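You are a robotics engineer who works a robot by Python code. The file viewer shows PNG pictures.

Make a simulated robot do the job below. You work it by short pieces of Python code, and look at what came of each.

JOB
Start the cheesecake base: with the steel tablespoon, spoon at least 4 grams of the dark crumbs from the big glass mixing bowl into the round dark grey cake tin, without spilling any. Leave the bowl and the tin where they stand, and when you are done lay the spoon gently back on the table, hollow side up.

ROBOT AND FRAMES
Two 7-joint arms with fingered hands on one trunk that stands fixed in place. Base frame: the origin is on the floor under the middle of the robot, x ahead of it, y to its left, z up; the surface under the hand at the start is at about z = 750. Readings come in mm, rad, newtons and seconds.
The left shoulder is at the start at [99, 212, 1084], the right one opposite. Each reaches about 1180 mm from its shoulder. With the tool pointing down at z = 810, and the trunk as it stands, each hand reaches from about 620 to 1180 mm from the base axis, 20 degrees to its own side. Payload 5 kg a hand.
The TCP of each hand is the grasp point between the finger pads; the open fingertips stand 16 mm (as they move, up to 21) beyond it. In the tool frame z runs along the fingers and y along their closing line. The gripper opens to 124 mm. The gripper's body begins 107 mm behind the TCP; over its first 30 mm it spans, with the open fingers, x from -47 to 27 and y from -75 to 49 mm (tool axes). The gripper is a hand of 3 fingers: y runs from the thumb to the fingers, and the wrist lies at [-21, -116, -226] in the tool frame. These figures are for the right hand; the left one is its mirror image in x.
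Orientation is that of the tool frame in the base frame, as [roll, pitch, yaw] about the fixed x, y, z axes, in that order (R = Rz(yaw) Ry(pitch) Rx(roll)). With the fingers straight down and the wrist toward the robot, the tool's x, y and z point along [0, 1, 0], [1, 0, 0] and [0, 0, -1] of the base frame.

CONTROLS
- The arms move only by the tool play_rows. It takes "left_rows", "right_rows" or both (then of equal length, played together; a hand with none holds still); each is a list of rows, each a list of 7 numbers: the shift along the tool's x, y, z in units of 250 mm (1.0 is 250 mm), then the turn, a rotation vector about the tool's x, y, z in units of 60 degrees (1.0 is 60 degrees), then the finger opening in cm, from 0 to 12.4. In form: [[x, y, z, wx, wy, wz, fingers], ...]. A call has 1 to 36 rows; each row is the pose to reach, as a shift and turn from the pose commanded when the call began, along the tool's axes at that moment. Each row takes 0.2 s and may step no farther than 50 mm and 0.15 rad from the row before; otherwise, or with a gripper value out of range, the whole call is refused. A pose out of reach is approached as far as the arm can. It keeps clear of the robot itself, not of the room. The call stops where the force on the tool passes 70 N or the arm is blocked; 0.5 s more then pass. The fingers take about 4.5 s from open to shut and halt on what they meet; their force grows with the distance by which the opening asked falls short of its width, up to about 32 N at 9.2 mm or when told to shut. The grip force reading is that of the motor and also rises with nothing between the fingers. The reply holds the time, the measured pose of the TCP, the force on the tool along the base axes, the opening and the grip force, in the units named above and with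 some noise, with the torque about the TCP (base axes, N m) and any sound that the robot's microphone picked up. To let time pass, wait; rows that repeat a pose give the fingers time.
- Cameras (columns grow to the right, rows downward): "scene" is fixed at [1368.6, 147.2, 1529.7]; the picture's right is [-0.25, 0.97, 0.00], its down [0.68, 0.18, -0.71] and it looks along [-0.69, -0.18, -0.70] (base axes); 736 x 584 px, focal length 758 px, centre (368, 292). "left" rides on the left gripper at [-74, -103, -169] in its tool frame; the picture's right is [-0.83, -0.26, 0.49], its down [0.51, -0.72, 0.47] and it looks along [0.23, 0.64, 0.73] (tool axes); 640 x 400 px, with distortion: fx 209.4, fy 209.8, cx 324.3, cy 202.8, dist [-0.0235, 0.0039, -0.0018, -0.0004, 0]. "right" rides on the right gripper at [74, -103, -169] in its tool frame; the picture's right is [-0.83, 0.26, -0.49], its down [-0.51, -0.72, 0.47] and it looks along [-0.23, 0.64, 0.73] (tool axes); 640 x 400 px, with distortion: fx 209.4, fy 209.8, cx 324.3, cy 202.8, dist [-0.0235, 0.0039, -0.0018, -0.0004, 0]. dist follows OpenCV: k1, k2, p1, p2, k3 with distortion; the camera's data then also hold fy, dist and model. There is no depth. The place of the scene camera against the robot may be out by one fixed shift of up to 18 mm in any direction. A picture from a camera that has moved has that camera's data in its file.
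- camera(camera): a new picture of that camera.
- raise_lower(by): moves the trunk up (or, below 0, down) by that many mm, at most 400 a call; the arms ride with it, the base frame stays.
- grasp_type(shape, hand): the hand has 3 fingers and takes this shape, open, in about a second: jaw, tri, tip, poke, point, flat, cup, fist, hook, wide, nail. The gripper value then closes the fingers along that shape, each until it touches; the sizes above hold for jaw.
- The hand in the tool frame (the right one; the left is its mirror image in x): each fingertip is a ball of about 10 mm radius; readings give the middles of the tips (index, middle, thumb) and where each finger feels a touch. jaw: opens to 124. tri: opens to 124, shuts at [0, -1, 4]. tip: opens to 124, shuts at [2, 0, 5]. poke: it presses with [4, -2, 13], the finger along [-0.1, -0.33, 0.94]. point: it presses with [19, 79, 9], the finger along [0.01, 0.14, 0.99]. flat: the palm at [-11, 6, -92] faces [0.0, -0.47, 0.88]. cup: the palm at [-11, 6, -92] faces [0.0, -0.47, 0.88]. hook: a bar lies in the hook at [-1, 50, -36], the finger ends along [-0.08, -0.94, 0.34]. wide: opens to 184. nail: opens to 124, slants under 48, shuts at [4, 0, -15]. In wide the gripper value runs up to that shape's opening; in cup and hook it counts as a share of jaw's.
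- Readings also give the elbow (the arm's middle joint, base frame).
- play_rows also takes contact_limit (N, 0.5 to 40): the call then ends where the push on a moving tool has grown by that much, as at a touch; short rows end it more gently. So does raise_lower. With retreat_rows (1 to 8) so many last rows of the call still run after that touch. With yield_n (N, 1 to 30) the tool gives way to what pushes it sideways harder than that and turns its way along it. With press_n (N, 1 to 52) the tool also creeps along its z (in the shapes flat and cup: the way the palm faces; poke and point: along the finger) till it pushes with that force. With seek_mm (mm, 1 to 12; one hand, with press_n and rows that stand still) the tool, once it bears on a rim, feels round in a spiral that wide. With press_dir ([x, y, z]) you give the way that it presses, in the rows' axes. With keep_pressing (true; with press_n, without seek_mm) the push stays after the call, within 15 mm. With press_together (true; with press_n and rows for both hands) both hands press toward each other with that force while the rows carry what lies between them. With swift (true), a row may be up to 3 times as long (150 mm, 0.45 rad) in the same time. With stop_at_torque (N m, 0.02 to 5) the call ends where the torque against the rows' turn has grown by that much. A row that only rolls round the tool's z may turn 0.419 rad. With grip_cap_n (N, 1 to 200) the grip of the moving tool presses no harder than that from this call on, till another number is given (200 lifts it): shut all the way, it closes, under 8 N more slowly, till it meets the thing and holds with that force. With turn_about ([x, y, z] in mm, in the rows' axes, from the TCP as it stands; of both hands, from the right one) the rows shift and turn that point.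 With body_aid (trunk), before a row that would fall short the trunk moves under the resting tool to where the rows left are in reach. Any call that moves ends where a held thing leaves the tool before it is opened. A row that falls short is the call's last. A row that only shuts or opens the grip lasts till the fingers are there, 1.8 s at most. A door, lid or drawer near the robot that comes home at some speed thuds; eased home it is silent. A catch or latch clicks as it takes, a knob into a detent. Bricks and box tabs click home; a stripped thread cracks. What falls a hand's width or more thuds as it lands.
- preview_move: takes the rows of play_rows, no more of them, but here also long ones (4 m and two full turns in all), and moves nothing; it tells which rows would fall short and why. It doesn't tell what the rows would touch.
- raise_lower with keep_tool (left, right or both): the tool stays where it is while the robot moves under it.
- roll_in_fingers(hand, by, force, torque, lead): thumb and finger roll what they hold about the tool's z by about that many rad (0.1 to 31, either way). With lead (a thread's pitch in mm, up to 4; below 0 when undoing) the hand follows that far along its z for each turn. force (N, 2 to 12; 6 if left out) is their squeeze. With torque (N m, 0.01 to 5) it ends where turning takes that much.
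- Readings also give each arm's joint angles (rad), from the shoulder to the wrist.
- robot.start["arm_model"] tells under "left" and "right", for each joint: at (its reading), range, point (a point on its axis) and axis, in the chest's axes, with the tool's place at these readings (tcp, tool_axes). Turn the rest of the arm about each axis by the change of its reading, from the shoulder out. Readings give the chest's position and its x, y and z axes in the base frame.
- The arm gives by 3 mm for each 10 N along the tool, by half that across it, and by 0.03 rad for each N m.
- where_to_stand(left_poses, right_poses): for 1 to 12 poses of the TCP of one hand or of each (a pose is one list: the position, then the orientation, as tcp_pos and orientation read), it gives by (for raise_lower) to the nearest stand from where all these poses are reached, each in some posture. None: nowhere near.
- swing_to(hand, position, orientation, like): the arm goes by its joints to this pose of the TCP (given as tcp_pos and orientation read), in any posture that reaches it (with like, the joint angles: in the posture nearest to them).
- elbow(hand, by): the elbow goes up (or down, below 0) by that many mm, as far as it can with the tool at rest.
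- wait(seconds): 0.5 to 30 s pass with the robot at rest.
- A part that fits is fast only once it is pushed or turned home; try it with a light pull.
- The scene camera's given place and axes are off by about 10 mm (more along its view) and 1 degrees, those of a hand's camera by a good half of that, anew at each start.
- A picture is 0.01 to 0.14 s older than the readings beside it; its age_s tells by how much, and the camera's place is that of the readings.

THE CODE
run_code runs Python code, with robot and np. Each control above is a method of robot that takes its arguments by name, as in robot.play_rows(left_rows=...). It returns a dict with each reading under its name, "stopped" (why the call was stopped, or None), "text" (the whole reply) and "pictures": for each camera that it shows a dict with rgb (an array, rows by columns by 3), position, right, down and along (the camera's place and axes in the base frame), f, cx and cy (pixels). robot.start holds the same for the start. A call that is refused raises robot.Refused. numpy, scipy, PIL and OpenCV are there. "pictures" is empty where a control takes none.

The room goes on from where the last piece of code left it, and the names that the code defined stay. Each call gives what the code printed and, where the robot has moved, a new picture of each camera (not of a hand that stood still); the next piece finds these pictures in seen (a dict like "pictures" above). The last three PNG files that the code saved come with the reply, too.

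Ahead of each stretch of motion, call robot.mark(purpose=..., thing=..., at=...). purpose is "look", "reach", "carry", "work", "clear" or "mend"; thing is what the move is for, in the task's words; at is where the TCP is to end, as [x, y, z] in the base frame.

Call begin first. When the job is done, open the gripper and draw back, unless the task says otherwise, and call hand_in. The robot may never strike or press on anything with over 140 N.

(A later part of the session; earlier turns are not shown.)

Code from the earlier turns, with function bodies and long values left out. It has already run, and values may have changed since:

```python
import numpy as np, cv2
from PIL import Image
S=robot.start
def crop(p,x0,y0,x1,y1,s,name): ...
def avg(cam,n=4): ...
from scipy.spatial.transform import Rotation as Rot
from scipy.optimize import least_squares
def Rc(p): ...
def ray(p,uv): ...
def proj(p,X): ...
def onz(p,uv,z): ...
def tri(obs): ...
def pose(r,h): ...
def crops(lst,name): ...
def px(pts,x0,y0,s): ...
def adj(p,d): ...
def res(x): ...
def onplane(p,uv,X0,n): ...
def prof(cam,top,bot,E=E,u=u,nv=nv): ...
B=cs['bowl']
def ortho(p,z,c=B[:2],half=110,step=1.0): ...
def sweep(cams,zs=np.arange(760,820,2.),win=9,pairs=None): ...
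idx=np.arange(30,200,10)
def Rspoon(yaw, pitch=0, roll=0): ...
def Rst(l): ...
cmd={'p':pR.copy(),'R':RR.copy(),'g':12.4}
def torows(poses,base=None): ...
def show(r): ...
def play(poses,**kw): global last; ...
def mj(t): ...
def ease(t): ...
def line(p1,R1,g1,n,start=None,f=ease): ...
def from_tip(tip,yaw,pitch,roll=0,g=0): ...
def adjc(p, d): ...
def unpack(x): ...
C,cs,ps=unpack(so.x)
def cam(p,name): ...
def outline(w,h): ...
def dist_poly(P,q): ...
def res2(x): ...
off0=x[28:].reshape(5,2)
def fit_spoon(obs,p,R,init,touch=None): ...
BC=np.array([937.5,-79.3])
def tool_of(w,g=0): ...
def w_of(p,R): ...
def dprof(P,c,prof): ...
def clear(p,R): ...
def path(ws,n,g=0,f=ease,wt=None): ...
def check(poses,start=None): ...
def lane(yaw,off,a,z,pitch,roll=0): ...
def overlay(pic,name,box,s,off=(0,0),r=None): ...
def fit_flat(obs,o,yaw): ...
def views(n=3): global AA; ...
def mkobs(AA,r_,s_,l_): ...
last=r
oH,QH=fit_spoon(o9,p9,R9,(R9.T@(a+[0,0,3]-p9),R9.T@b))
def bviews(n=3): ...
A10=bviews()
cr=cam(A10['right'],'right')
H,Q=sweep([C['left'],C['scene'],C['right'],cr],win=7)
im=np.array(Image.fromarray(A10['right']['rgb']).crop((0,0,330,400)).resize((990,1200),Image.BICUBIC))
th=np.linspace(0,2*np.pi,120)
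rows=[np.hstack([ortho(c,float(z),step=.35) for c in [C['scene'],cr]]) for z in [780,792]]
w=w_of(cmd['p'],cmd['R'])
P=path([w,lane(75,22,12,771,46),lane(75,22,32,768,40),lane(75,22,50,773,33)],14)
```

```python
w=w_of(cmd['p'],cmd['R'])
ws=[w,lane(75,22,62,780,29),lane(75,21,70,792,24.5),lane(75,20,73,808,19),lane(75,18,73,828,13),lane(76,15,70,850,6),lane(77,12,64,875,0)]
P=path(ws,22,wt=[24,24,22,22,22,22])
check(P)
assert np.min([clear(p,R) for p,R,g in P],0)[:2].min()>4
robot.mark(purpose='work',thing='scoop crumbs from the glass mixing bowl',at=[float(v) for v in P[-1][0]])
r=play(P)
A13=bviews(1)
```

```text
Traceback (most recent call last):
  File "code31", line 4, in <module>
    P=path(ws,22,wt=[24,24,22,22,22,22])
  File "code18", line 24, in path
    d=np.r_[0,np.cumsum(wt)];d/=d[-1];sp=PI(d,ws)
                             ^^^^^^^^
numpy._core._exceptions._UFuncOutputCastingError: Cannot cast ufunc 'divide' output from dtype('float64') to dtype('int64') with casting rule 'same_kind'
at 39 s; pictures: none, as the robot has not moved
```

```python
P=path(ws,22,wt=[24.,24,22,22,22,22])
check(P)
assert np.min([clear(p,R) for p,R,g in P],0)[:2].min()>4
robot.mark(purpose='work',thing='scoop crumbs from the glass mixing bowl',at=[float(v) for v in P[-1][0]])
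r=play(P)
A13=bviews(1)
```

```text
[972. -36. 773.  75.  33.   0.] step 0 0.002 [ 10.  13. 176. 146.  23. 223.]
[972. -35. 774.  75.  33.   0.] step 1 0.006 [ 10.  13. 175. 146.  23. 223.]
[973. -33. 774.  75.  32.   0.] step 1 0.009 [ 10.  14. 173. 147.  24. 224.]
[973. -31. 776.  75.  31.   0.] step 2 0.013 [  9.  15. 171. 148.  25. 224.]
[974. -28. 777.  75.  30.   0.] step 2 0.017 [  9.  16. 169. 150.  26. 224.]
[975. -25. 780.  75.  29.   0.] step 2 0.021 [  8.  16. 167. 153.  29. 224.]
[975. -22. 783.  75.  28.   0.] step 2 0.024 [  8.  18. 164. 157.  31. 224.]
[976. -19. 787.  75.  26.   0.] step 2 0.027 [  8.  19. 161. 162.  35. 224.]
[976. -17. 793.  75.  24.   0.] step 2 0.032 [  8.  20. 158. 168.  40. 226.]
[976. -15. 799.  75.  22.   0.] step 2 0.040 [  7.  20. 155. 176.  46. 229.]
[976. -14. 806.  75.  20.   0.] step 3 0.044 [  6.  20. 153. 186.  52. 233.]
[975. -14. 815.  75.  17.   0.] step 3 0.044 [  7.  20. 152. 197.  59. 239.]
[974. -13. 823.  75.  14.   0.] step 4 0.045 [  7.  21. 152. 207.  67. 244.]
[973. -14. 832.  75.  12.   0.] step 4 0.047 [  7.  21. 152. 218.  74. 251.]
[971. -14. 840.  75.   9.   0.] step 4 0.049 [  6.  21. 152. 229.  81. 259.]
[969. -15. 848.  76.   6.   0.] step 4 0.044 [  6.  22. 154. 239.  88. 267.]
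[968. -16. 856.  76.   4.   0.] step 4 0.035 [  8.  23. 156. 243.  94. 274.]
[966. -17. 862.  77.   3.   0.] step 4 0.029 [  9.  24. 158. 247.  99. 280.]
[965. -18. 868.  77.   2.   0.] step 3 0.022 [ 11.  24. 160. 250. 104. 284.]
[964. -19. 872.  77.   1.   0.] step 2 0.016 [ 12.  25. 161. 251. 107. 288.]
[964. -19. 874.  77.   0.   0.] step 2 0.009 [ 13.  25. 163. 252. 109. 290.]
[964. -20. 875.  77.   0.   0.] step 1 0.003 [ 14.  25. 163. 253. 110. 291.]
{'stopped': None, 't': 44.8, 'right_tcp_pos': [938.7, -139.4, 877.8], 'right_orientation': [3.081, -0.159, 1.389], 'right_contact_force': [-0.3, -0.4, -0.3], 'right_torque': [-0.05, 0.01, 0.03], 'right_opening': 5.2, 'right_grasp_force': 9.9, 'right_shape': 'jaw', 'right_fingertips': [[8.9, 9.9, 4.8], [-14.7, 12.2, 4.5], [1.4, -13.9, 4.3]], 'right_touch': [[7.9, 3.3, 4.7], [-15.1, 4.3, 4.5], [0.3, -5.3, 4.4]], 'right_joint angles': [2.061, 0.675, -1.349, 1.567, -2.244, 1.241, -1.97], 'right_elbow': [491.6, -484.2, 1034.0], 'chest position': [83.7, -0.5, 1096.0]}
["right joints allow a turn about the tool's z of: [2.443, -0.698]"]
at 45 s; pictures: scene, right, a.png, b.png, c.png
```

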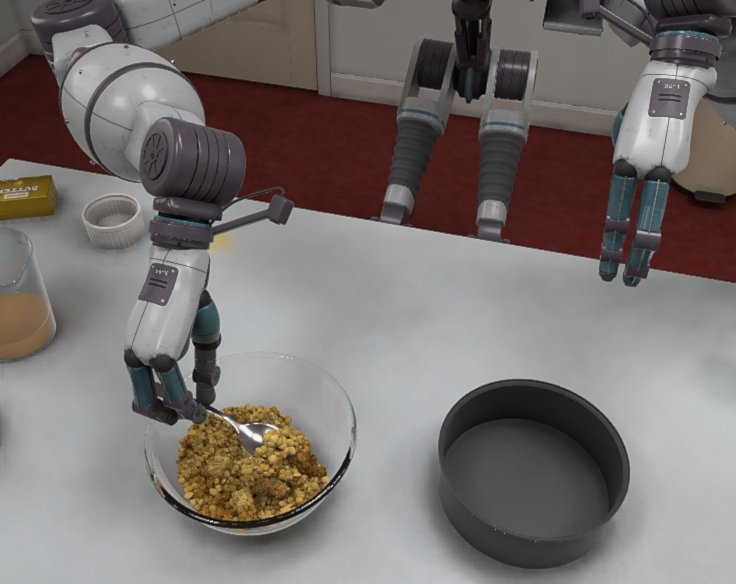

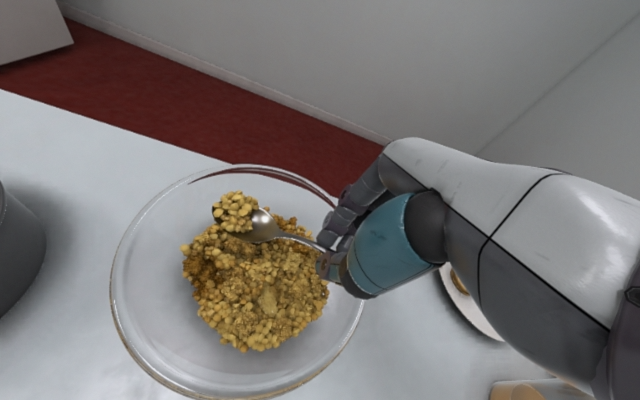

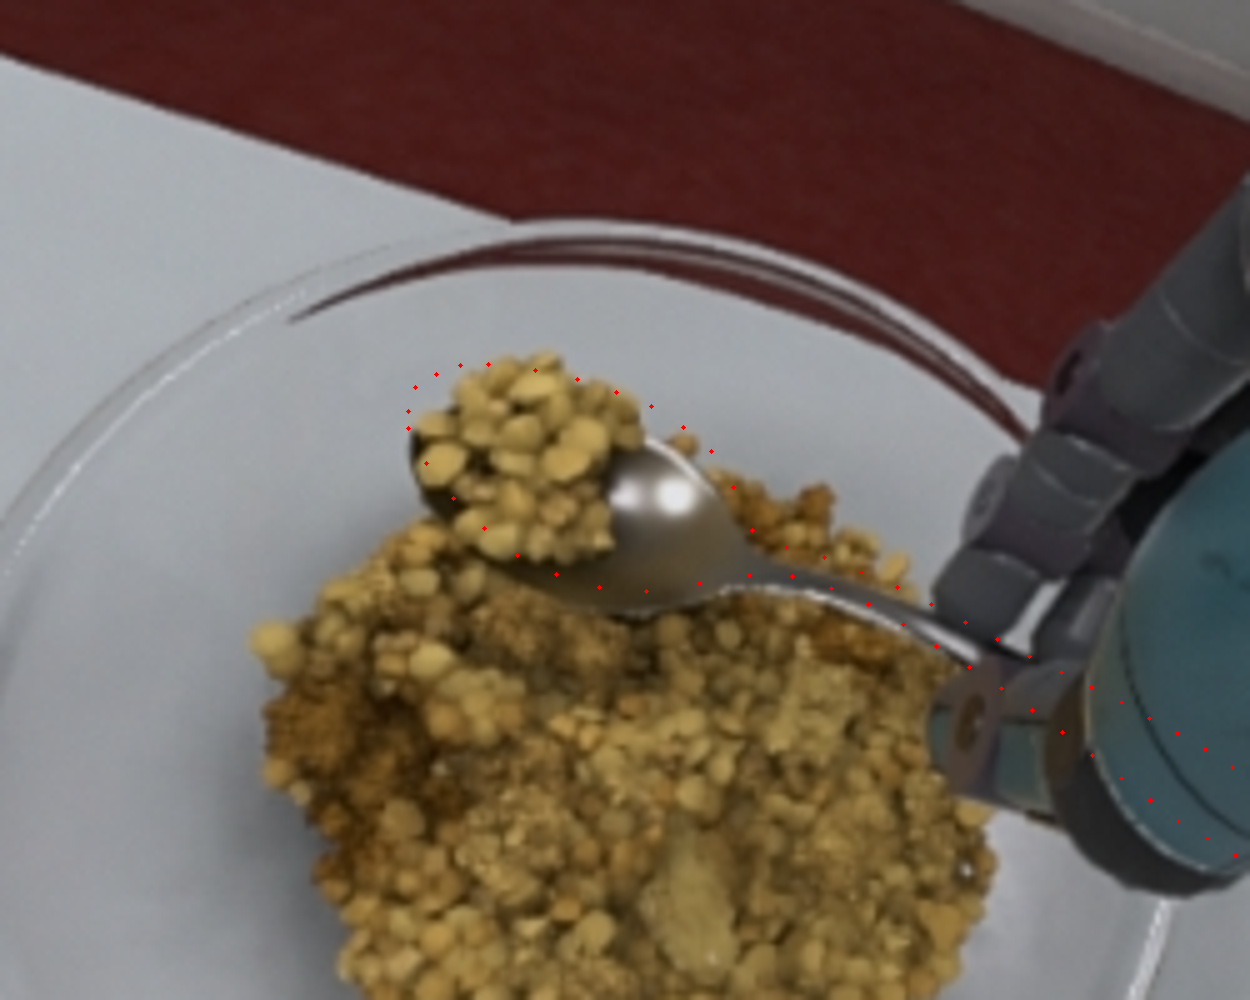

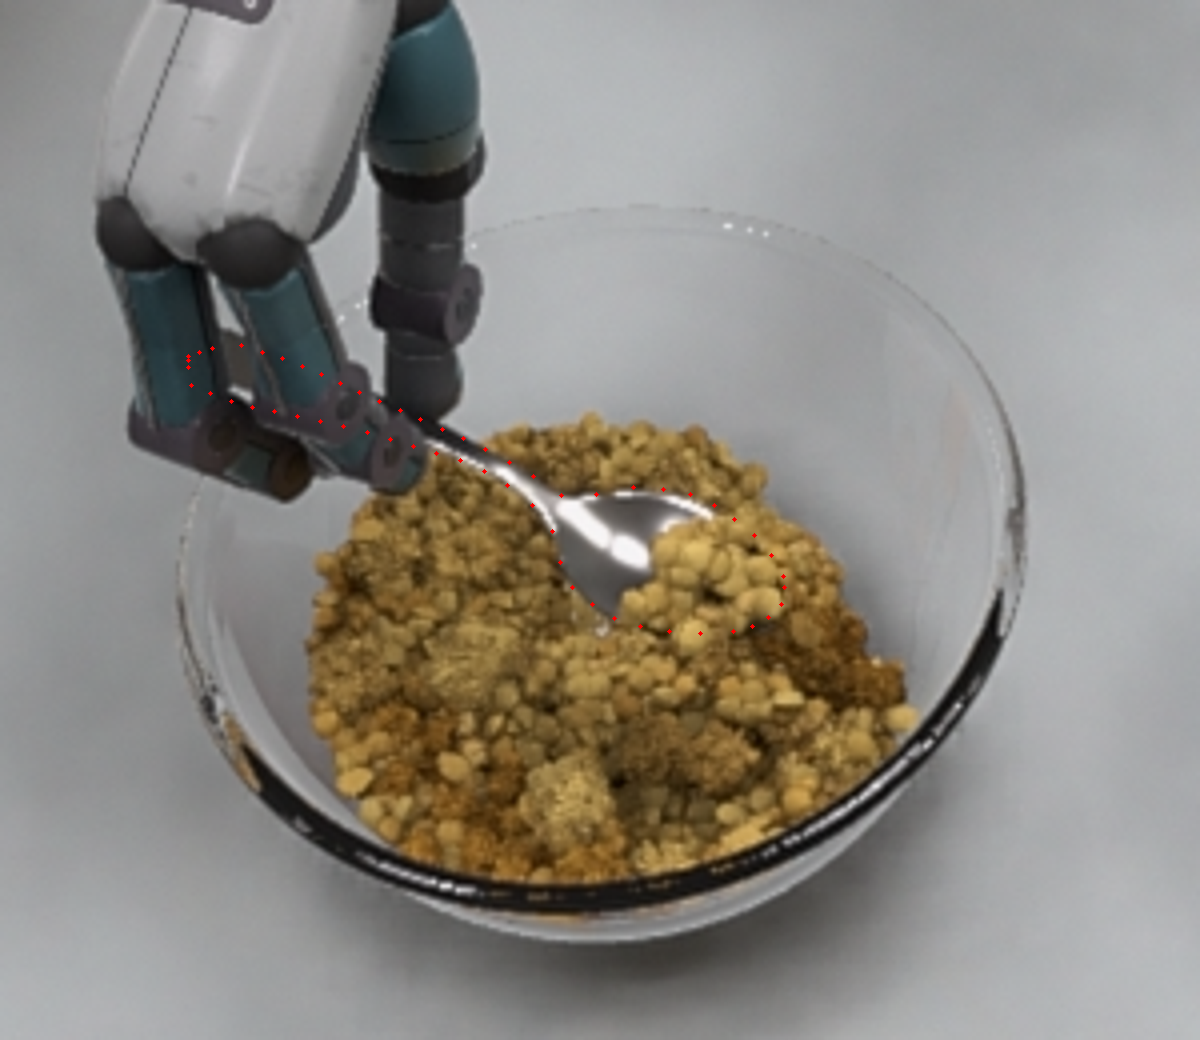

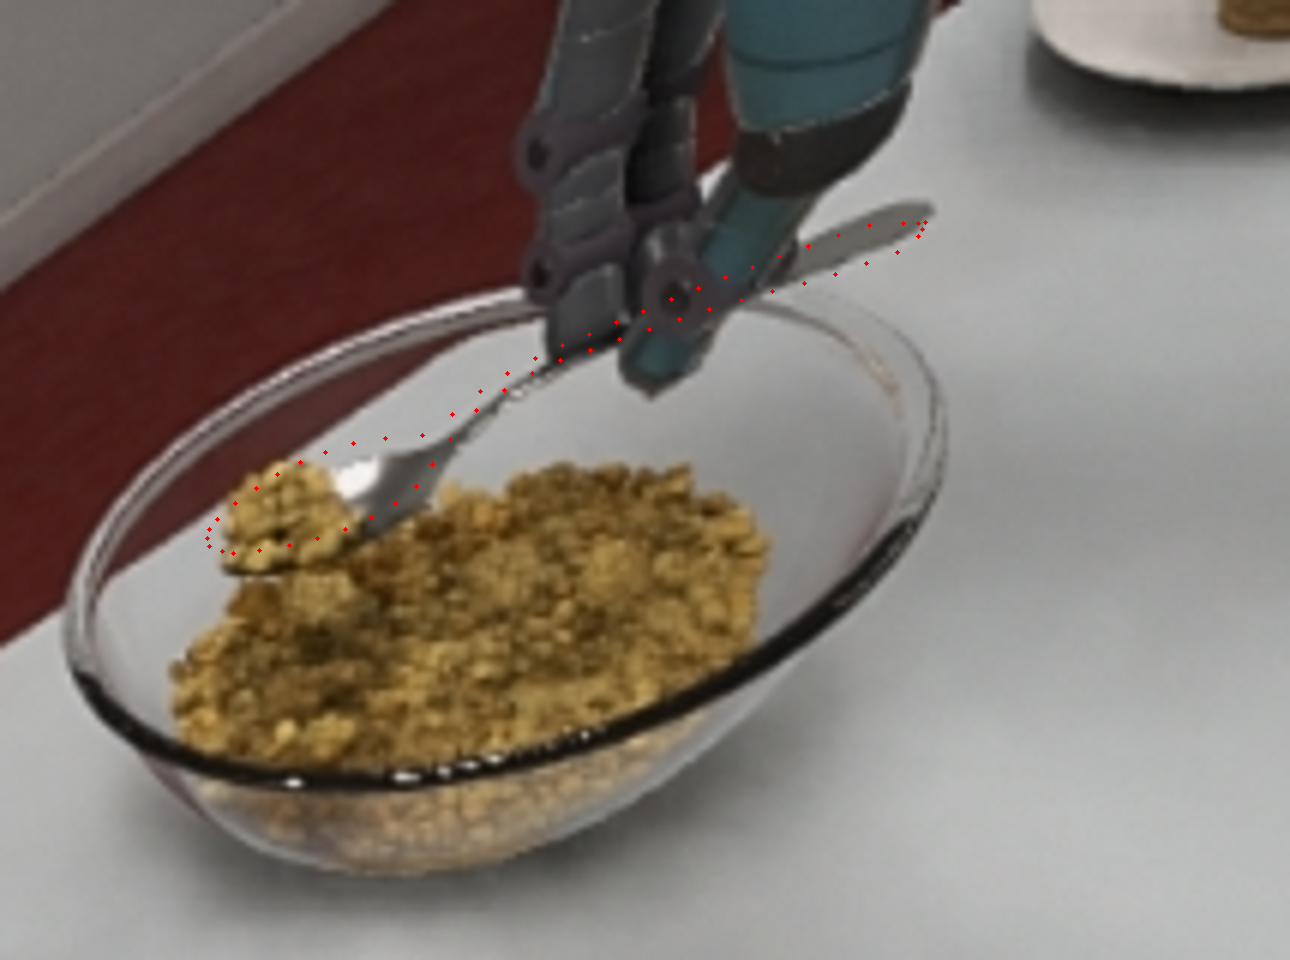

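```python
def bobs(AA,r_,s_,l_):
    o=[(cam(AA['right'],'right'),px(r_,130,120,5),off0[3],.6)]
    if s_: o.append((C['scene'],px(s_,100,300,4),off0[0],.6))
    if l_: o.append((C['left'],px(l_,405,0,6),off0[4],.6))
    return o
o13=bobs(A13,[(408,450),(425,500),(500,565),(560,600),(630,614),(690,604),(750,591),(800,597),(860,615),(920,643),(900,600),(840,575),(790,562),(750,540),(715,487),(680,452),(650,435)],
[(440,424),(500,458),(555,492),(600,492),(650,490),(700,503),(440,450),(500,482),(548,527),(565,575),(600,612)],
[(936,210),(900,203),(850,221),(805,243),(800,277),(860,250),(910,230),(550,358),(500,395),(450,435),(400,453),(350,460),(545,380),(500,410),(450,452),(425,500),(380,535),(320,562),(260,577),(225,570)])
p13,R13=pose(last,'right')
oH,QH=fit_spoon(o13,p13,R13,(oH,QH))
print(w_of(p13,R13))
w=w_of(cmd['p'],cmd['R'])
wtin=np.array([862,245,868,103,-2,0.])
Pc=path([w,[957,0,885,79,-3,0],[915,120,888,90,-3,0],[870,228,877,101,-3,0],wtin],24)
check(Pc)
wd=[wtin,[862,243,835,104,14,-6],[863,240,805,106,32,-18],[864,235,785,108,50,-32],[865,230,778,110,64,-42]]
Pd=path(wd,20)
check(Pd,Pc[-1])
pv=robot.preview_move(right_rows=torows(Pc[1::2]+Pd));print(pv['text'])
for p,R,g in [Pc[-1]]+Pd[3::4]: print(p.round(),'wrist',(p+R@[-21,-116,-226]).round(),'cam',(p+R@[74,-103,-169]).round())
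```

```text
shift [-0.778 -0.916 -0.784] rot deg [0.746 4.282 0.574] [-0.327 -0.132 -0.359 -0.325  0.22   0.234] 18.8915578222246 57
[962.582 -20.279 864.655  77.487   4.508   0.793]
[961. -20. 867.  78.   4.   1.] step 1 0.006 [ 18.  25. 160. 252. 105. 291.]
[961. -18. 870.  78.   3.   1.] step 2 0.018 [ 17.  27. 159. 251. 107. 292.]
[960. -15. 874.  78.   1.   0.] step 3 0.030 [ 16.  30. 157. 248. 110. 294.]
[959. -10. 879.  78.  -1.   0.] step 5 0.039 [ 13.  33. 155. 244. 113. 296.]
[958.  -3. 884.  79.  -3.   0.] step 6 0.033 [ 11.  37. 150. 238. 111. 296.]
[956.   6. 885.  79.  -3.  -0.] step 9 0.012 [ 10.  44. 143. 230. 112. 289.]
[952.  17. 886.  80.  -3.   0.] step 12 0.017 [ 17.  53. 132. 219. 112. 279.]
[948.  32. 887.  82.  -3.  -0.] step 14 0.022 [ 28.  64. 119. 205. 113. 267.]
[942.  49. 887.  83.  -3.  -0.] step 17 0.027 [ 22.  71. 105. 189. 114. 253.]
[935.  68. 888.  85.  -3.   0.] step 19 0.031 [ 19.  66.  90. 171. 114. 237.]
[927.  89. 888.  87.  -3.  -0.] step 20 0.034 [ 21.  52.  77. 152. 114. 221.]
[919. 109. 888.  89.  -3.   0.] step 20 0.034 [ 29.  36.  65. 134. 114. 204.]
[912. 127. 888.  91.  -3.   0.] step 19 0.032 [ 35.  24.  56. 116. 114. 189.]
[905. 145. 887.  92.  -3.   0.] step 19 0.031 [ 31.  18.  50. 100. 114. 174.]
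[898. 163. 886.  94.  -3.  -0.] step 18 0.030 [ 25.  11.  47.  84. 113. 159.]
[891. 180. 885.  96.  -3.   0.] step 17 0.029 [ 19.  13.  47.  70. 111. 145.]
[885. 195. 883.  97.  -3.   0.] step 16 0.027 [ 13.  23.  49.  58. 109. 133.]
[879. 208. 881.  99.  -3.  -0.] step 14 0.024 [  8.  34.  52.  49. 107. 122.]
[874. 219. 879. 100.  -3.   0.] step 12 0.021 [  4.  45.  54.  43. 105. 112.]
[870. 229. 877. 101.  -3.   0.] step 10 0.018 [  6.  54.  51.  38. 103. 104.]
[866. 236. 874. 102.  -3.   0.] step 8 0.015 [ 12.  62.  47.  33. 101.  98.]
[864. 241. 871. 103.  -2.   0.] step 6 0.012 [17. 67. 43. 28. 99. 93.]
[862. 244. 869. 103.  -2.   0.] step 4 0.008 [20. 69. 41. 26. 98. 90.]
[862. 245. 868. 103.  -2.   0.] step 1 0.002 [22. 70. 41. 25. 98. 89.]
[862. 245. 867. 103.  -2.  -0.] step 0 0.008 [21. 71. 41. 26. 98. 87.]
[862. 245. 864. 103.  -0.  -0.] step 0 0.024 [21. 70. 41. 26. 99. 84.]
[862. 245. 859. 103.   2.  -1.] step 0 0.040 [21. 70. 41. 27. 96. 79.]
[862. 244. 853. 103.   5.  -2.] step 0 0.055 [21. 71. 41. 28. 91. 72.]
[862. 244. 846. 104.   9.  -4.] step 1 0.068 [24. 71. 42. 29. 86. 65.]
[862. 243. 837. 104.  13.  -5.] step 2 0.080 [28. 73. 43. 30. 80. 59.]
[862. 243. 829. 104.  17.  -8.] step 2 0.091 [34. 76. 44. 31. 74. 53.]
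[862. 242. 820. 105.  22. -11.] step 3 0.102 [43. 81. 45. 32. 67. 51.]
[863. 241. 812. 105.  27. -14.] step 4 0.110 [52. 86. 47. 33. 61. 55.]
[863. 240. 805. 106.  32. -18.] step 5 0.113 [63. 93. 50. 36. 54. 60.]
[863. 239. 798. 107.  37. -22.] step 6 0.114 [ 74. 101.  44.  39.  47.  54.]
[864. 237. 792. 107.  42. -26.] step 6 0.113 [ 84. 108.  38.  43.  41.  51.]
[864. 236. 788. 108.  47. -30.] step 6 0.107 [ 95. 113.  34.  47.  37.  45.]
[864. 235. 784. 108.  51. -33.] step 6 0.098 [106. 118.  31.  52.  34.  40.]
[864. 233. 782. 109.  55. -35.] step 6 0.086 [116. 122.  28.  57.  31.  37.]
[865. 232. 780. 109.  58. -38.] step 5 0.073 [124. 126.  27.  57.  30.  36.]
[865. 231. 779. 109.  61. -40.] step 4 0.059 [131. 129.  25.  58.  29.  35.]
[865. 231. 778. 110.  62. -41.] step 3 0.043 [136. 131.  25.  59.  28.  34.]
[865. 230. 778. 110.  64. -42.] step 2 0.026 [139. 133.  25.  59.  28.  34.]
[865. 230. 778. 110.  64. -42.] step 1 0.009 [140. 133.  24.  60.  28.  34.]
every row is in reach
right fingertips at the last pose, as now bent (base frame): [[887.0, 195.0, 881.0], [897.0, 186.0, 901.0], [879.0, 171.0, 881.0]]
[892. 127. 867.] wrist [ 784.   16. 1070.] cam [ 772.  123. 1042.]
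[892. 127. 867.] wrist [ 772.   37. 1073.] cam [ 762.  141. 1033.]
[893. 134. 870.] wrist [ 733.   88. 1063.] cam [729. 177. 996.]
[890. 154. 877.] wrist [ 684.  121. 1024.] cam [690. 189. 935.]
[884. 174. 886.] wrist [659. 127. 995.] cam [673. 177. 896.]
[881. 183. 890.] wrist [653. 127. 987.] cam [671. 168. 885.]
at 45 s; pictures: scene
```

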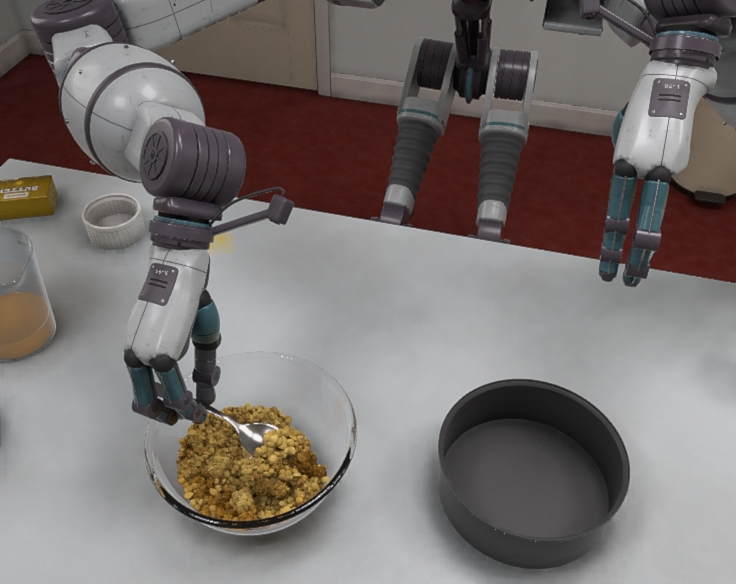

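```python
wtin=np.array([868,238,884,104,-2,0.])
Pc=path([w,[958,-4,891,79,-3,0],[917,120,897,91,-3,0],[876,222,892,102,-3,0],wtin],22)
print(np.min([clear(p,R) for p,R,g in Pc],0))
robot.mark(purpose='carry',thing='spoonful of crumbs to the cake tin',at=[float(v) for v in Pc[-1][0]])
r=play(Pc)
def tviews(n=1,ov=True):
    AA={c:avg(c,n) for c in ['right','left','scene']}
    overlay(AA['right'],'right',(130,120,380,320),5,off0[3]).save('a.png')
    overlay(AA['scene'],'scene',(340,320,640,580),4,off0[0]).save('b.png')
    overlay(AA['left'],'left',(300,100,515,260),6,off0[4]).save('c.png')
    return AA
A14=tviews()
wd=[wtin,[870,233,842,106,14,-9],[873,226,806,109,32,-23],[876,219,785,111,50,-35],[878,214,779,113,64,-42]]
Pd=path(wd,20)
check(Pd)
print(robot.preview_move(right_rows=torows(Pd))['text'])
```

```text
[ 16.424  21.215  56.913  43.32  105.335  97.075]
{'stopped': None, 't': 49.6, 'right_tcp_pos': [900.8, 120.2, 883.2], 'right_orientation': [3.063, -0.269, 1.856], 'right_contact_force': [0.3, 0.0, -0.8], 'right_torque': [-0.07, -0.03, 0.01], 'right_opening': 5.2, 'right_grasp_force': 10.1, 'right_shape': 'jaw', 'right_fingertips': [[8.9, 9.9, 4.8], [-14.7, 12.2, 4.5], [1.4, -13.9, 4.3]], 'right_touch': [[8.2, 2.9, 4.2], [-16.7, 3.9, 3.9], [0.2, -5.4, 4.8]], 'right_joint angles': [2.044, 0.38, -1.333, 1.477, -2.119, 1.059, -2.187], 'right_elbow': [552.8, -356.0, 1018.1], 'chest position': [83.7, -0.4, 1096.0]}
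["right joints allow a turn about the tool's z of: [2.269, -0.524]"]
[868. 238. 883. 104.  -2.  -0.] step 0 0.008 [ 20.  67.  58.  43. 114.  96.]
[868. 238. 879. 104.  -0.  -1.] step 1 0.023 [ 20.  67.  57.  43. 114.  93.]
[868. 237. 874. 104.   2.  -2.] step 1 0.038 [ 20.  66.  56.  43. 110.  89.]
[869. 236. 867. 105.   4.  -3.] step 2 0.053 [ 21.  66.  54.  41. 105.  84.]
[869. 235. 858. 105.   7.  -5.] step 2 0.066 [23. 66. 52. 39. 98. 79.]
[870. 234. 848. 106.  11.  -7.] step 2 0.079 [26. 66. 50. 37. 91. 75.]
[870. 232. 839. 106.  16. -10.] step 2 0.090 [31. 68. 48. 36. 83. 74.]
[871. 231. 829. 107.  20. -13.] step 2 0.100 [36. 71. 46. 34. 75. 73.]
[872. 229. 819. 108.  25. -17.] step 3 0.109 [42. 74. 44. 33. 67. 77.]
[873. 227. 810. 109.  29. -21.] step 3 0.114 [49. 79. 44. 33. 59. 86.]
[873. 225. 802. 109.  35. -25.] step 4 0.115 [59. 82. 43. 34. 51. 88.]
[874. 223. 795. 110.  40. -28.] step 5 0.115 [69. 86. 41. 36. 44. 81.]
[875. 221. 789. 110.  45. -32.] step 6 0.110 [80. 90. 35. 38. 38. 74.]
[876. 219. 785. 111.  49. -35.] step 6 0.100 [90. 95. 31. 42. 35. 68.]
[877. 218. 783. 111.  54. -37.] step 6 0.087 [101. 100.  29.  46.  32.  62.]
[877. 216. 781. 112.  57. -39.] step 6 0.074 [110. 105.  27.  50.  31.  58.]
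[877. 215. 780. 112.  60. -40.] step 5 0.059 [117. 108.  26.  54.  29.  55.]
[878. 215. 779. 113.  62. -41.] step 4 0.043 [122. 110.  26.  57.  29.  53.]
[878. 214. 779. 113.  64. -42.] step 2 0.026 [125. 112.  26.  58.  29.  52.]
[878. 214. 779. 113.  64. -42.] step 1 0.009 [126. 113.  25.  59.  29.  51.]
right hand would fall short: row 16, 17, 18, 19, 20 (row 16: joint 3, 5 at its end (1 is at the shoulder); short by 4.0 mm and 0.087 rad; another posture of the arm reaches the last pose; with body_aid the robot looks for a place from which the rows are in reach)
right fingertips at the last pose, as now bent (base frame): [[902.0, 180.0, 883.0], [912.0, 171.0, 903.0], [895.0, 156.0, 882.0]]
at 50 s; pictures: scene, right, a.png, b.png, c.png
```

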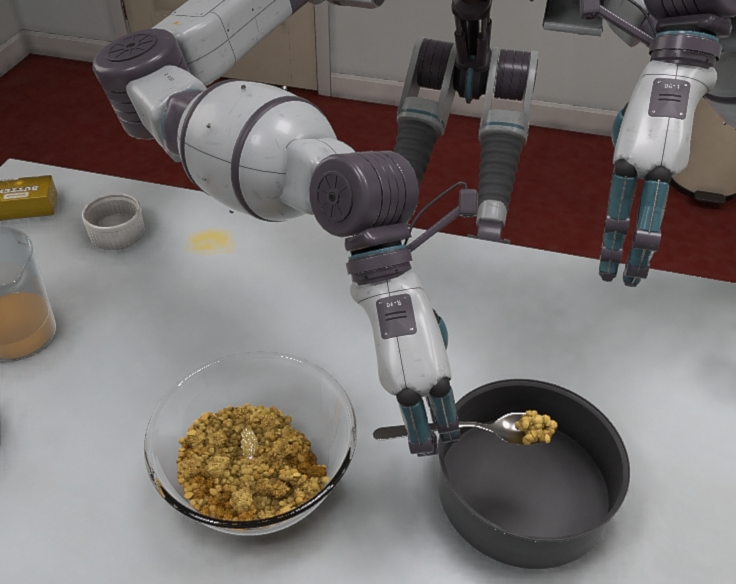

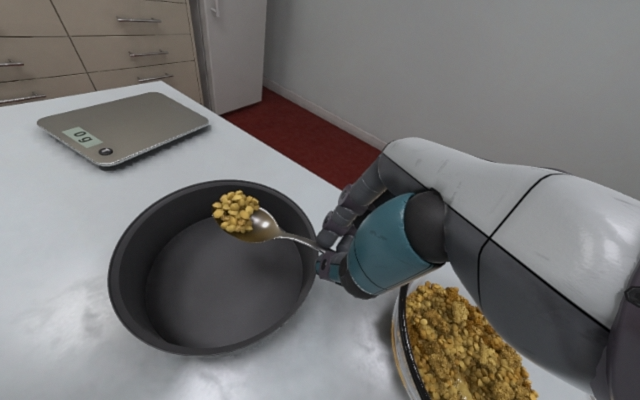

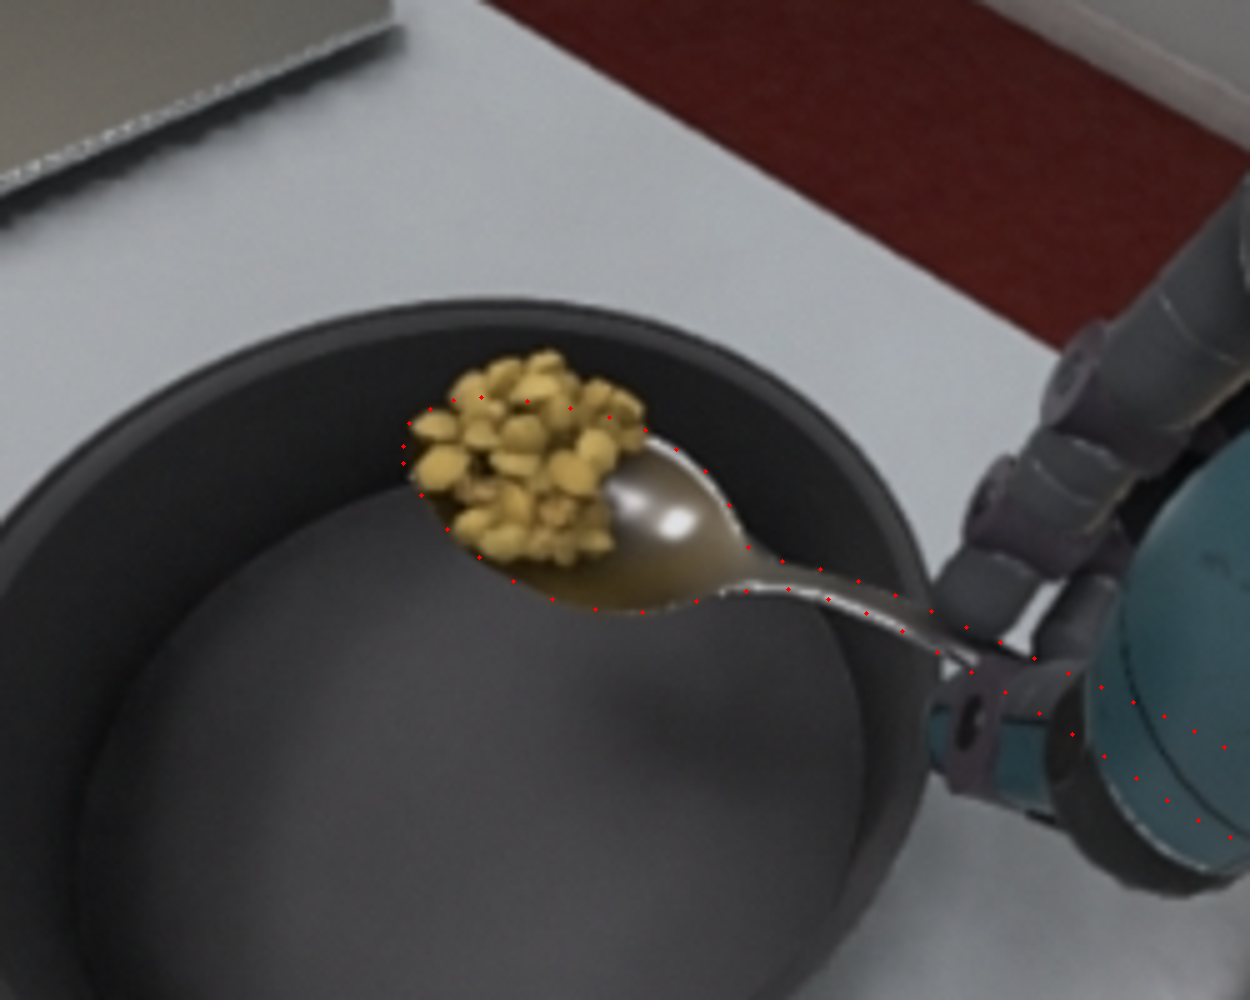

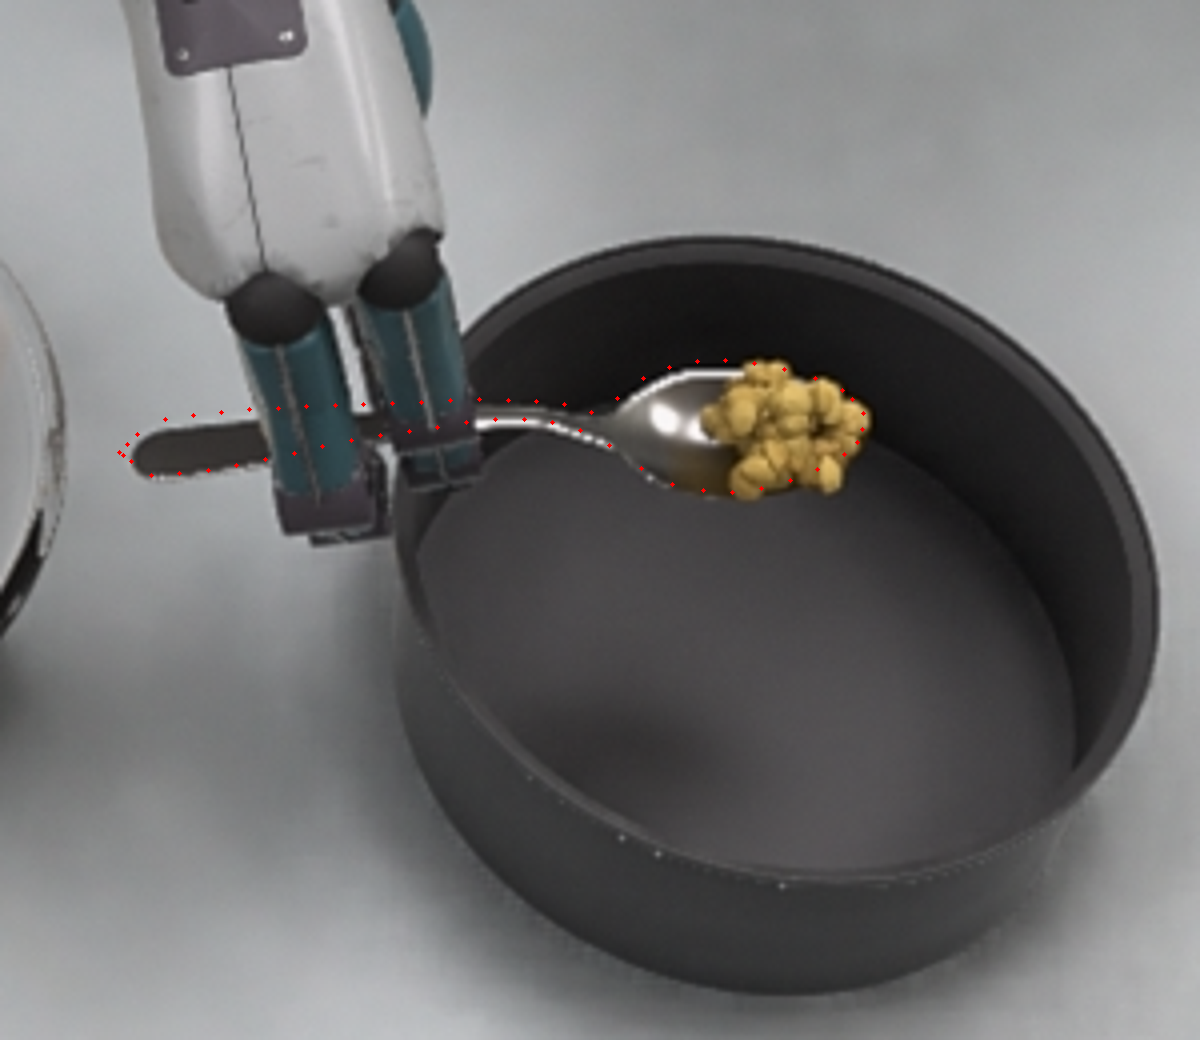

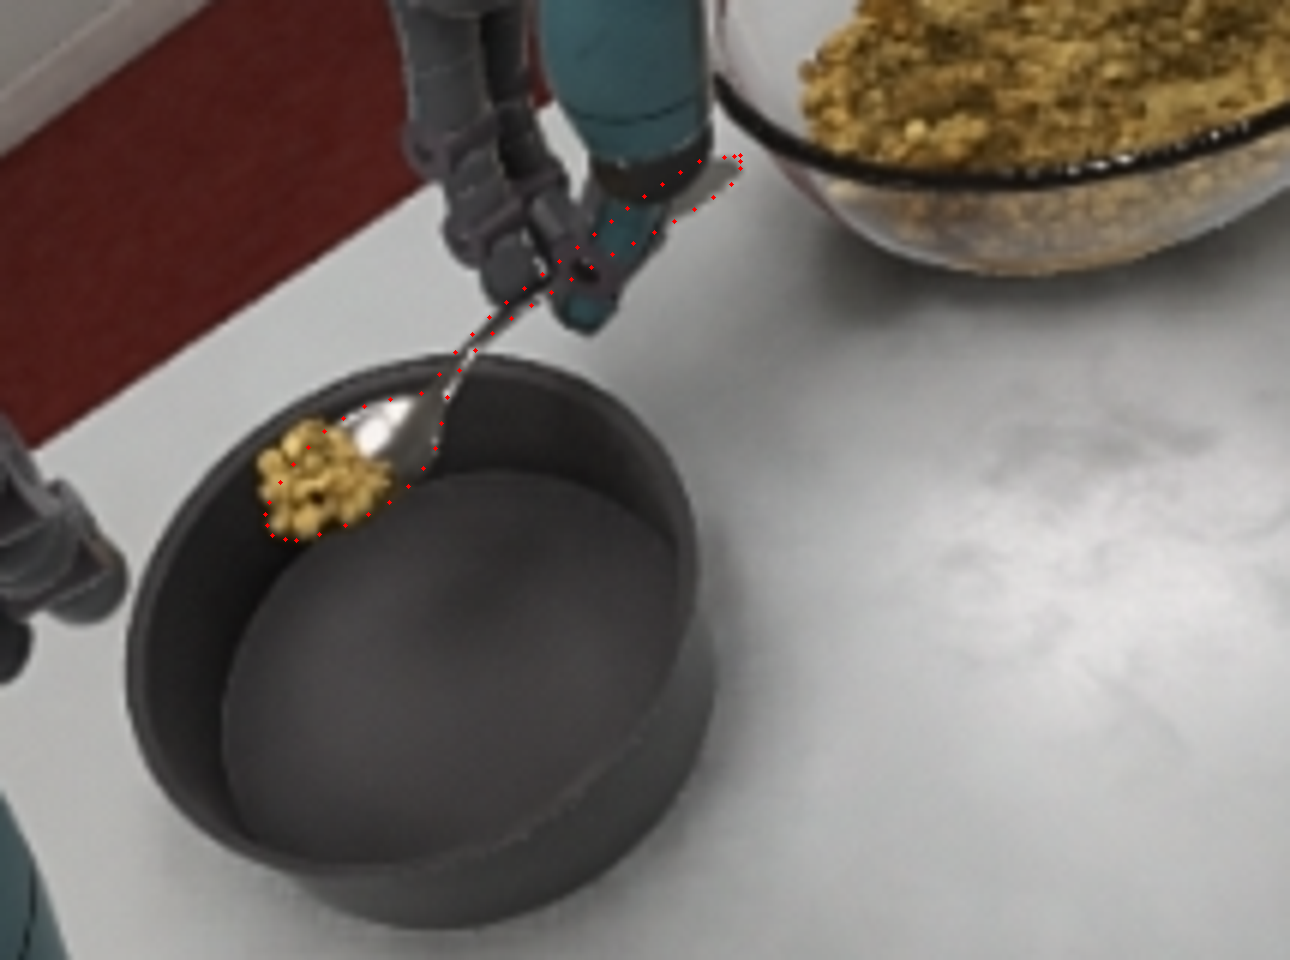

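```python
am=S['arm_model']['right'];Cp=np.array(last['chest position']);Ca=np.array(last['chest axes']).T
def fk(q):
    R=np.eye(3);t=np.zeros(3);pts_=[]
    for i in range(7):
        a=np.array(am['axis'][i]);a=a/np.linalg.norm(a);p=np.array(am['point'][i]);pts_.append(R@p+t)
        Ri=Rot.from_rotvec(a*(q[i]-am['at'][i])).as_matrix();t=R@(p-Ri@p)+t;R=R@Ri
    return Cp+Ca@(R@np.array(am['tcp'])+t),Ca@R@np.array(am['tool_axes']).T,Cp+np.array(pts_)@Ca.T
qn=np.array(last['right_joint angles']);print(fk(qn)[0],fk(qn)[2].round())
def ik(p,R,q0,q3):
    def f(q):
        a,b,_=fk(q);return np.r_[(a-p)/200,Rot.from_matrix(b@R.T).as_rotvec(),(q[2]-q3)*.3]
    s=least_squares(f,q0);return s.x,s.cost
for tip in [(885,205,779)]:
  for yaw in [95,105,115,125]:
    for pt,rl in [(60,-10),(60,-25),(60,-40),(50,-55)]:
        p,R,_=tool_of([*tip,yaw,pt,rl]);q,c=ik(p,R,np.array([2.1,.2,-1.6,1.3,-2.7,1.2,-2.3]),-1.8)
        print(yaw,pt,rl,q.round(2),'%.0e'%c,clear(p,R).round(),fk(q)[2][5].round())
```

```text
[901.03  120.852 883.102] [[ 100. -128. 1084.]
 [ 100. -212. 1084.]
 [ 231. -265. 1063.]
 [ 553. -357. 1020.]
 [ 652. -251. 1037.]
 [ 795.    8. 1085.]
 [ 827.   29. 1045.]]
95 60 -10 [ 2.3  -0.03 -1.8   1.31 -2.46  1.61 -2.3 ] 1e-20 [109. 102.  26.  50.  29. -52.] [ 719.  250. 1043.]
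95 60 -25 [ 2.28  0.08 -1.8   1.52 -2.68  1.5  -2.29] 4e-22 [107. 105.  26.  51.  29. -11.] [ 681.  205. 1019.]
95 60 -40 [ 2.23  0.2  -1.8   1.67 -2.93  1.35 -2.3 ] 5e-21 [106. 103.  25.  50.  29.  40.] [657. 153. 990.]
95 50 -55 [ 2.14  0.37 -1.8   1.78 -3.28  1.12 -2.1 ] 6e-31 [76. 79. 24. 33. 27. 95.] [652.  68. 941.]
105 60 -10 [ 2.31  0.03 -1.8   1.39 -2.51  1.48 -2.37] 2e-22 [107. 105.  26.  50.  29. -36.] [ 713.  220. 1043.]
105 60 -25 [ 2.28  0.15 -1.8   1.58 -2.73  1.33 -2.35] 7e-23 [106. 103.  26.  50.  29.  12.] [ 684.  169. 1019.]
105 60 -40 [ 2.23  0.27 -1.8   1.7  -2.97  1.14 -2.34] 7e-20 [105. 100.  25.  49.  29.  55.] [670. 114. 990.]
105 50 -55 [ 2.14  0.43 -1.8   1.75 -3.35  0.86 -2.07] 2e-29 [ 76.  66.  24.  33.  27. 106.] [680.  30. 941.]
115 60 -10 [ 2.31  0.1  -1.8   1.46 -2.54  1.32 -2.45] 3e-23 [109. 106.  26.  49.  29. -16.] [ 713.  190. 1043.]
115 60 -25 [ 2.28  0.22 -1.8   1.61 -2.76  1.14 -2.42] 7e-22 [108. 103.  26.  50.  29.  34.] [ 693.  135. 1019.]
115 60 -40 [ 2.23  0.33 -1.8   1.7  -3.    0.91 -2.38] 2e-30 [108.  93.  25.  48.  29.  70.] [689.  78. 990.]
115 50 -55 [ 2.15  0.47 -1.8   1.69 -3.45  0.6  -2.  ] 1e-24 [ 81.  53.  24.  33.  27. 117.] [713.  -3. 941.]
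125 60 -10 [ 2.31  0.15 -1.8   1.5  -2.56  1.16 -2.54] 7e-23 [114. 108.  26.  49.  29.   4.] [ 719.  161. 1043.]
125 60 -25 [ 2.28  0.27 -1.8   1.62 -2.77  0.94 -2.51] 1e-19 [113. 102.  26.  50.  29.  56.] [ 708.  103. 1019.]
125 60 -40 [ 2.23  0.38 -1.8   1.67 -3.02  0.67 -2.43] 3e-29 [114.  84.  25.  48.  29.  85.] [714.  46. 990.]
125 50 -55 [ 2.15  0.48 -1.8   1.6  -3.69  0.34 -1.77] 3e-30 [ 90.  45.  24.  33.  27. 127.] [752. -30. 941.]
at 50 s; pictures: none, as the robot has not moved
```

```python
wd=[wtin,[871,230,842,108,14,-5],[876,220,806,113,32,-13],[881,210,785,118,48,-20],[885,203,779,122,60,-24]]
Pd=path(wd,18)
print(np.min([clear(p,R) for p,R,g in Pd],0))
t=robot.preview_move(right_rows=torows(Pd))['text'];print(t)
assert 'every row is in reach' in t
robot.mark(purpose='work',thing='tip the crumbs into the cake tin',at=[float(v) for v in Pd[-1][0]])
r=play(Pd)
A15=tviews()
```

```text
[19.368 64.413 25.65  34.575 28.85  48.18 ]
every row is in reach
right fingertips at the last pose, as now bent (base frame): [[921.0, 166.0, 878.0], [933.0, 156.0, 896.0], [912.0, 143.0, 879.0]]
{'stopped': None, 't': 53.7, 'right_tcp_pos': [916.3, 156.3, 886.1], 'right_orientation': [2.817, 0.837, 2.332], 'right_contact_force': [0.1, -0.2, -0.4], 'right_torque': [-0.04, 0.05, -0.01], 'right_opening': 4.3, 'right_grasp_force': 10.0, 'right_shape': 'jaw', 'right_fingertips': [[8.9, 9.9, 4.8], [-16.1, 13.2, 5.2], [-0.4, -14.3, 3.9]], 'right_touch': [[7.4, 2.6, 4.1], [-16.9, 4.7, 5.2], [-0.8, -5.7, 3.9]], 'right_joint angles': [2.224, 0.264, -1.731, 1.607, -2.768, 1.031, -2.548], 'right_elbow': [571.0, -302.2, 1089.5], 'chest position': [83.6, -0.3, 1096.0]}
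["right joints allow a turn about the tool's z of: [2.094, -0.524]"]
at 55 s; pictures: scene, right, a.png, b.png, c.png
```

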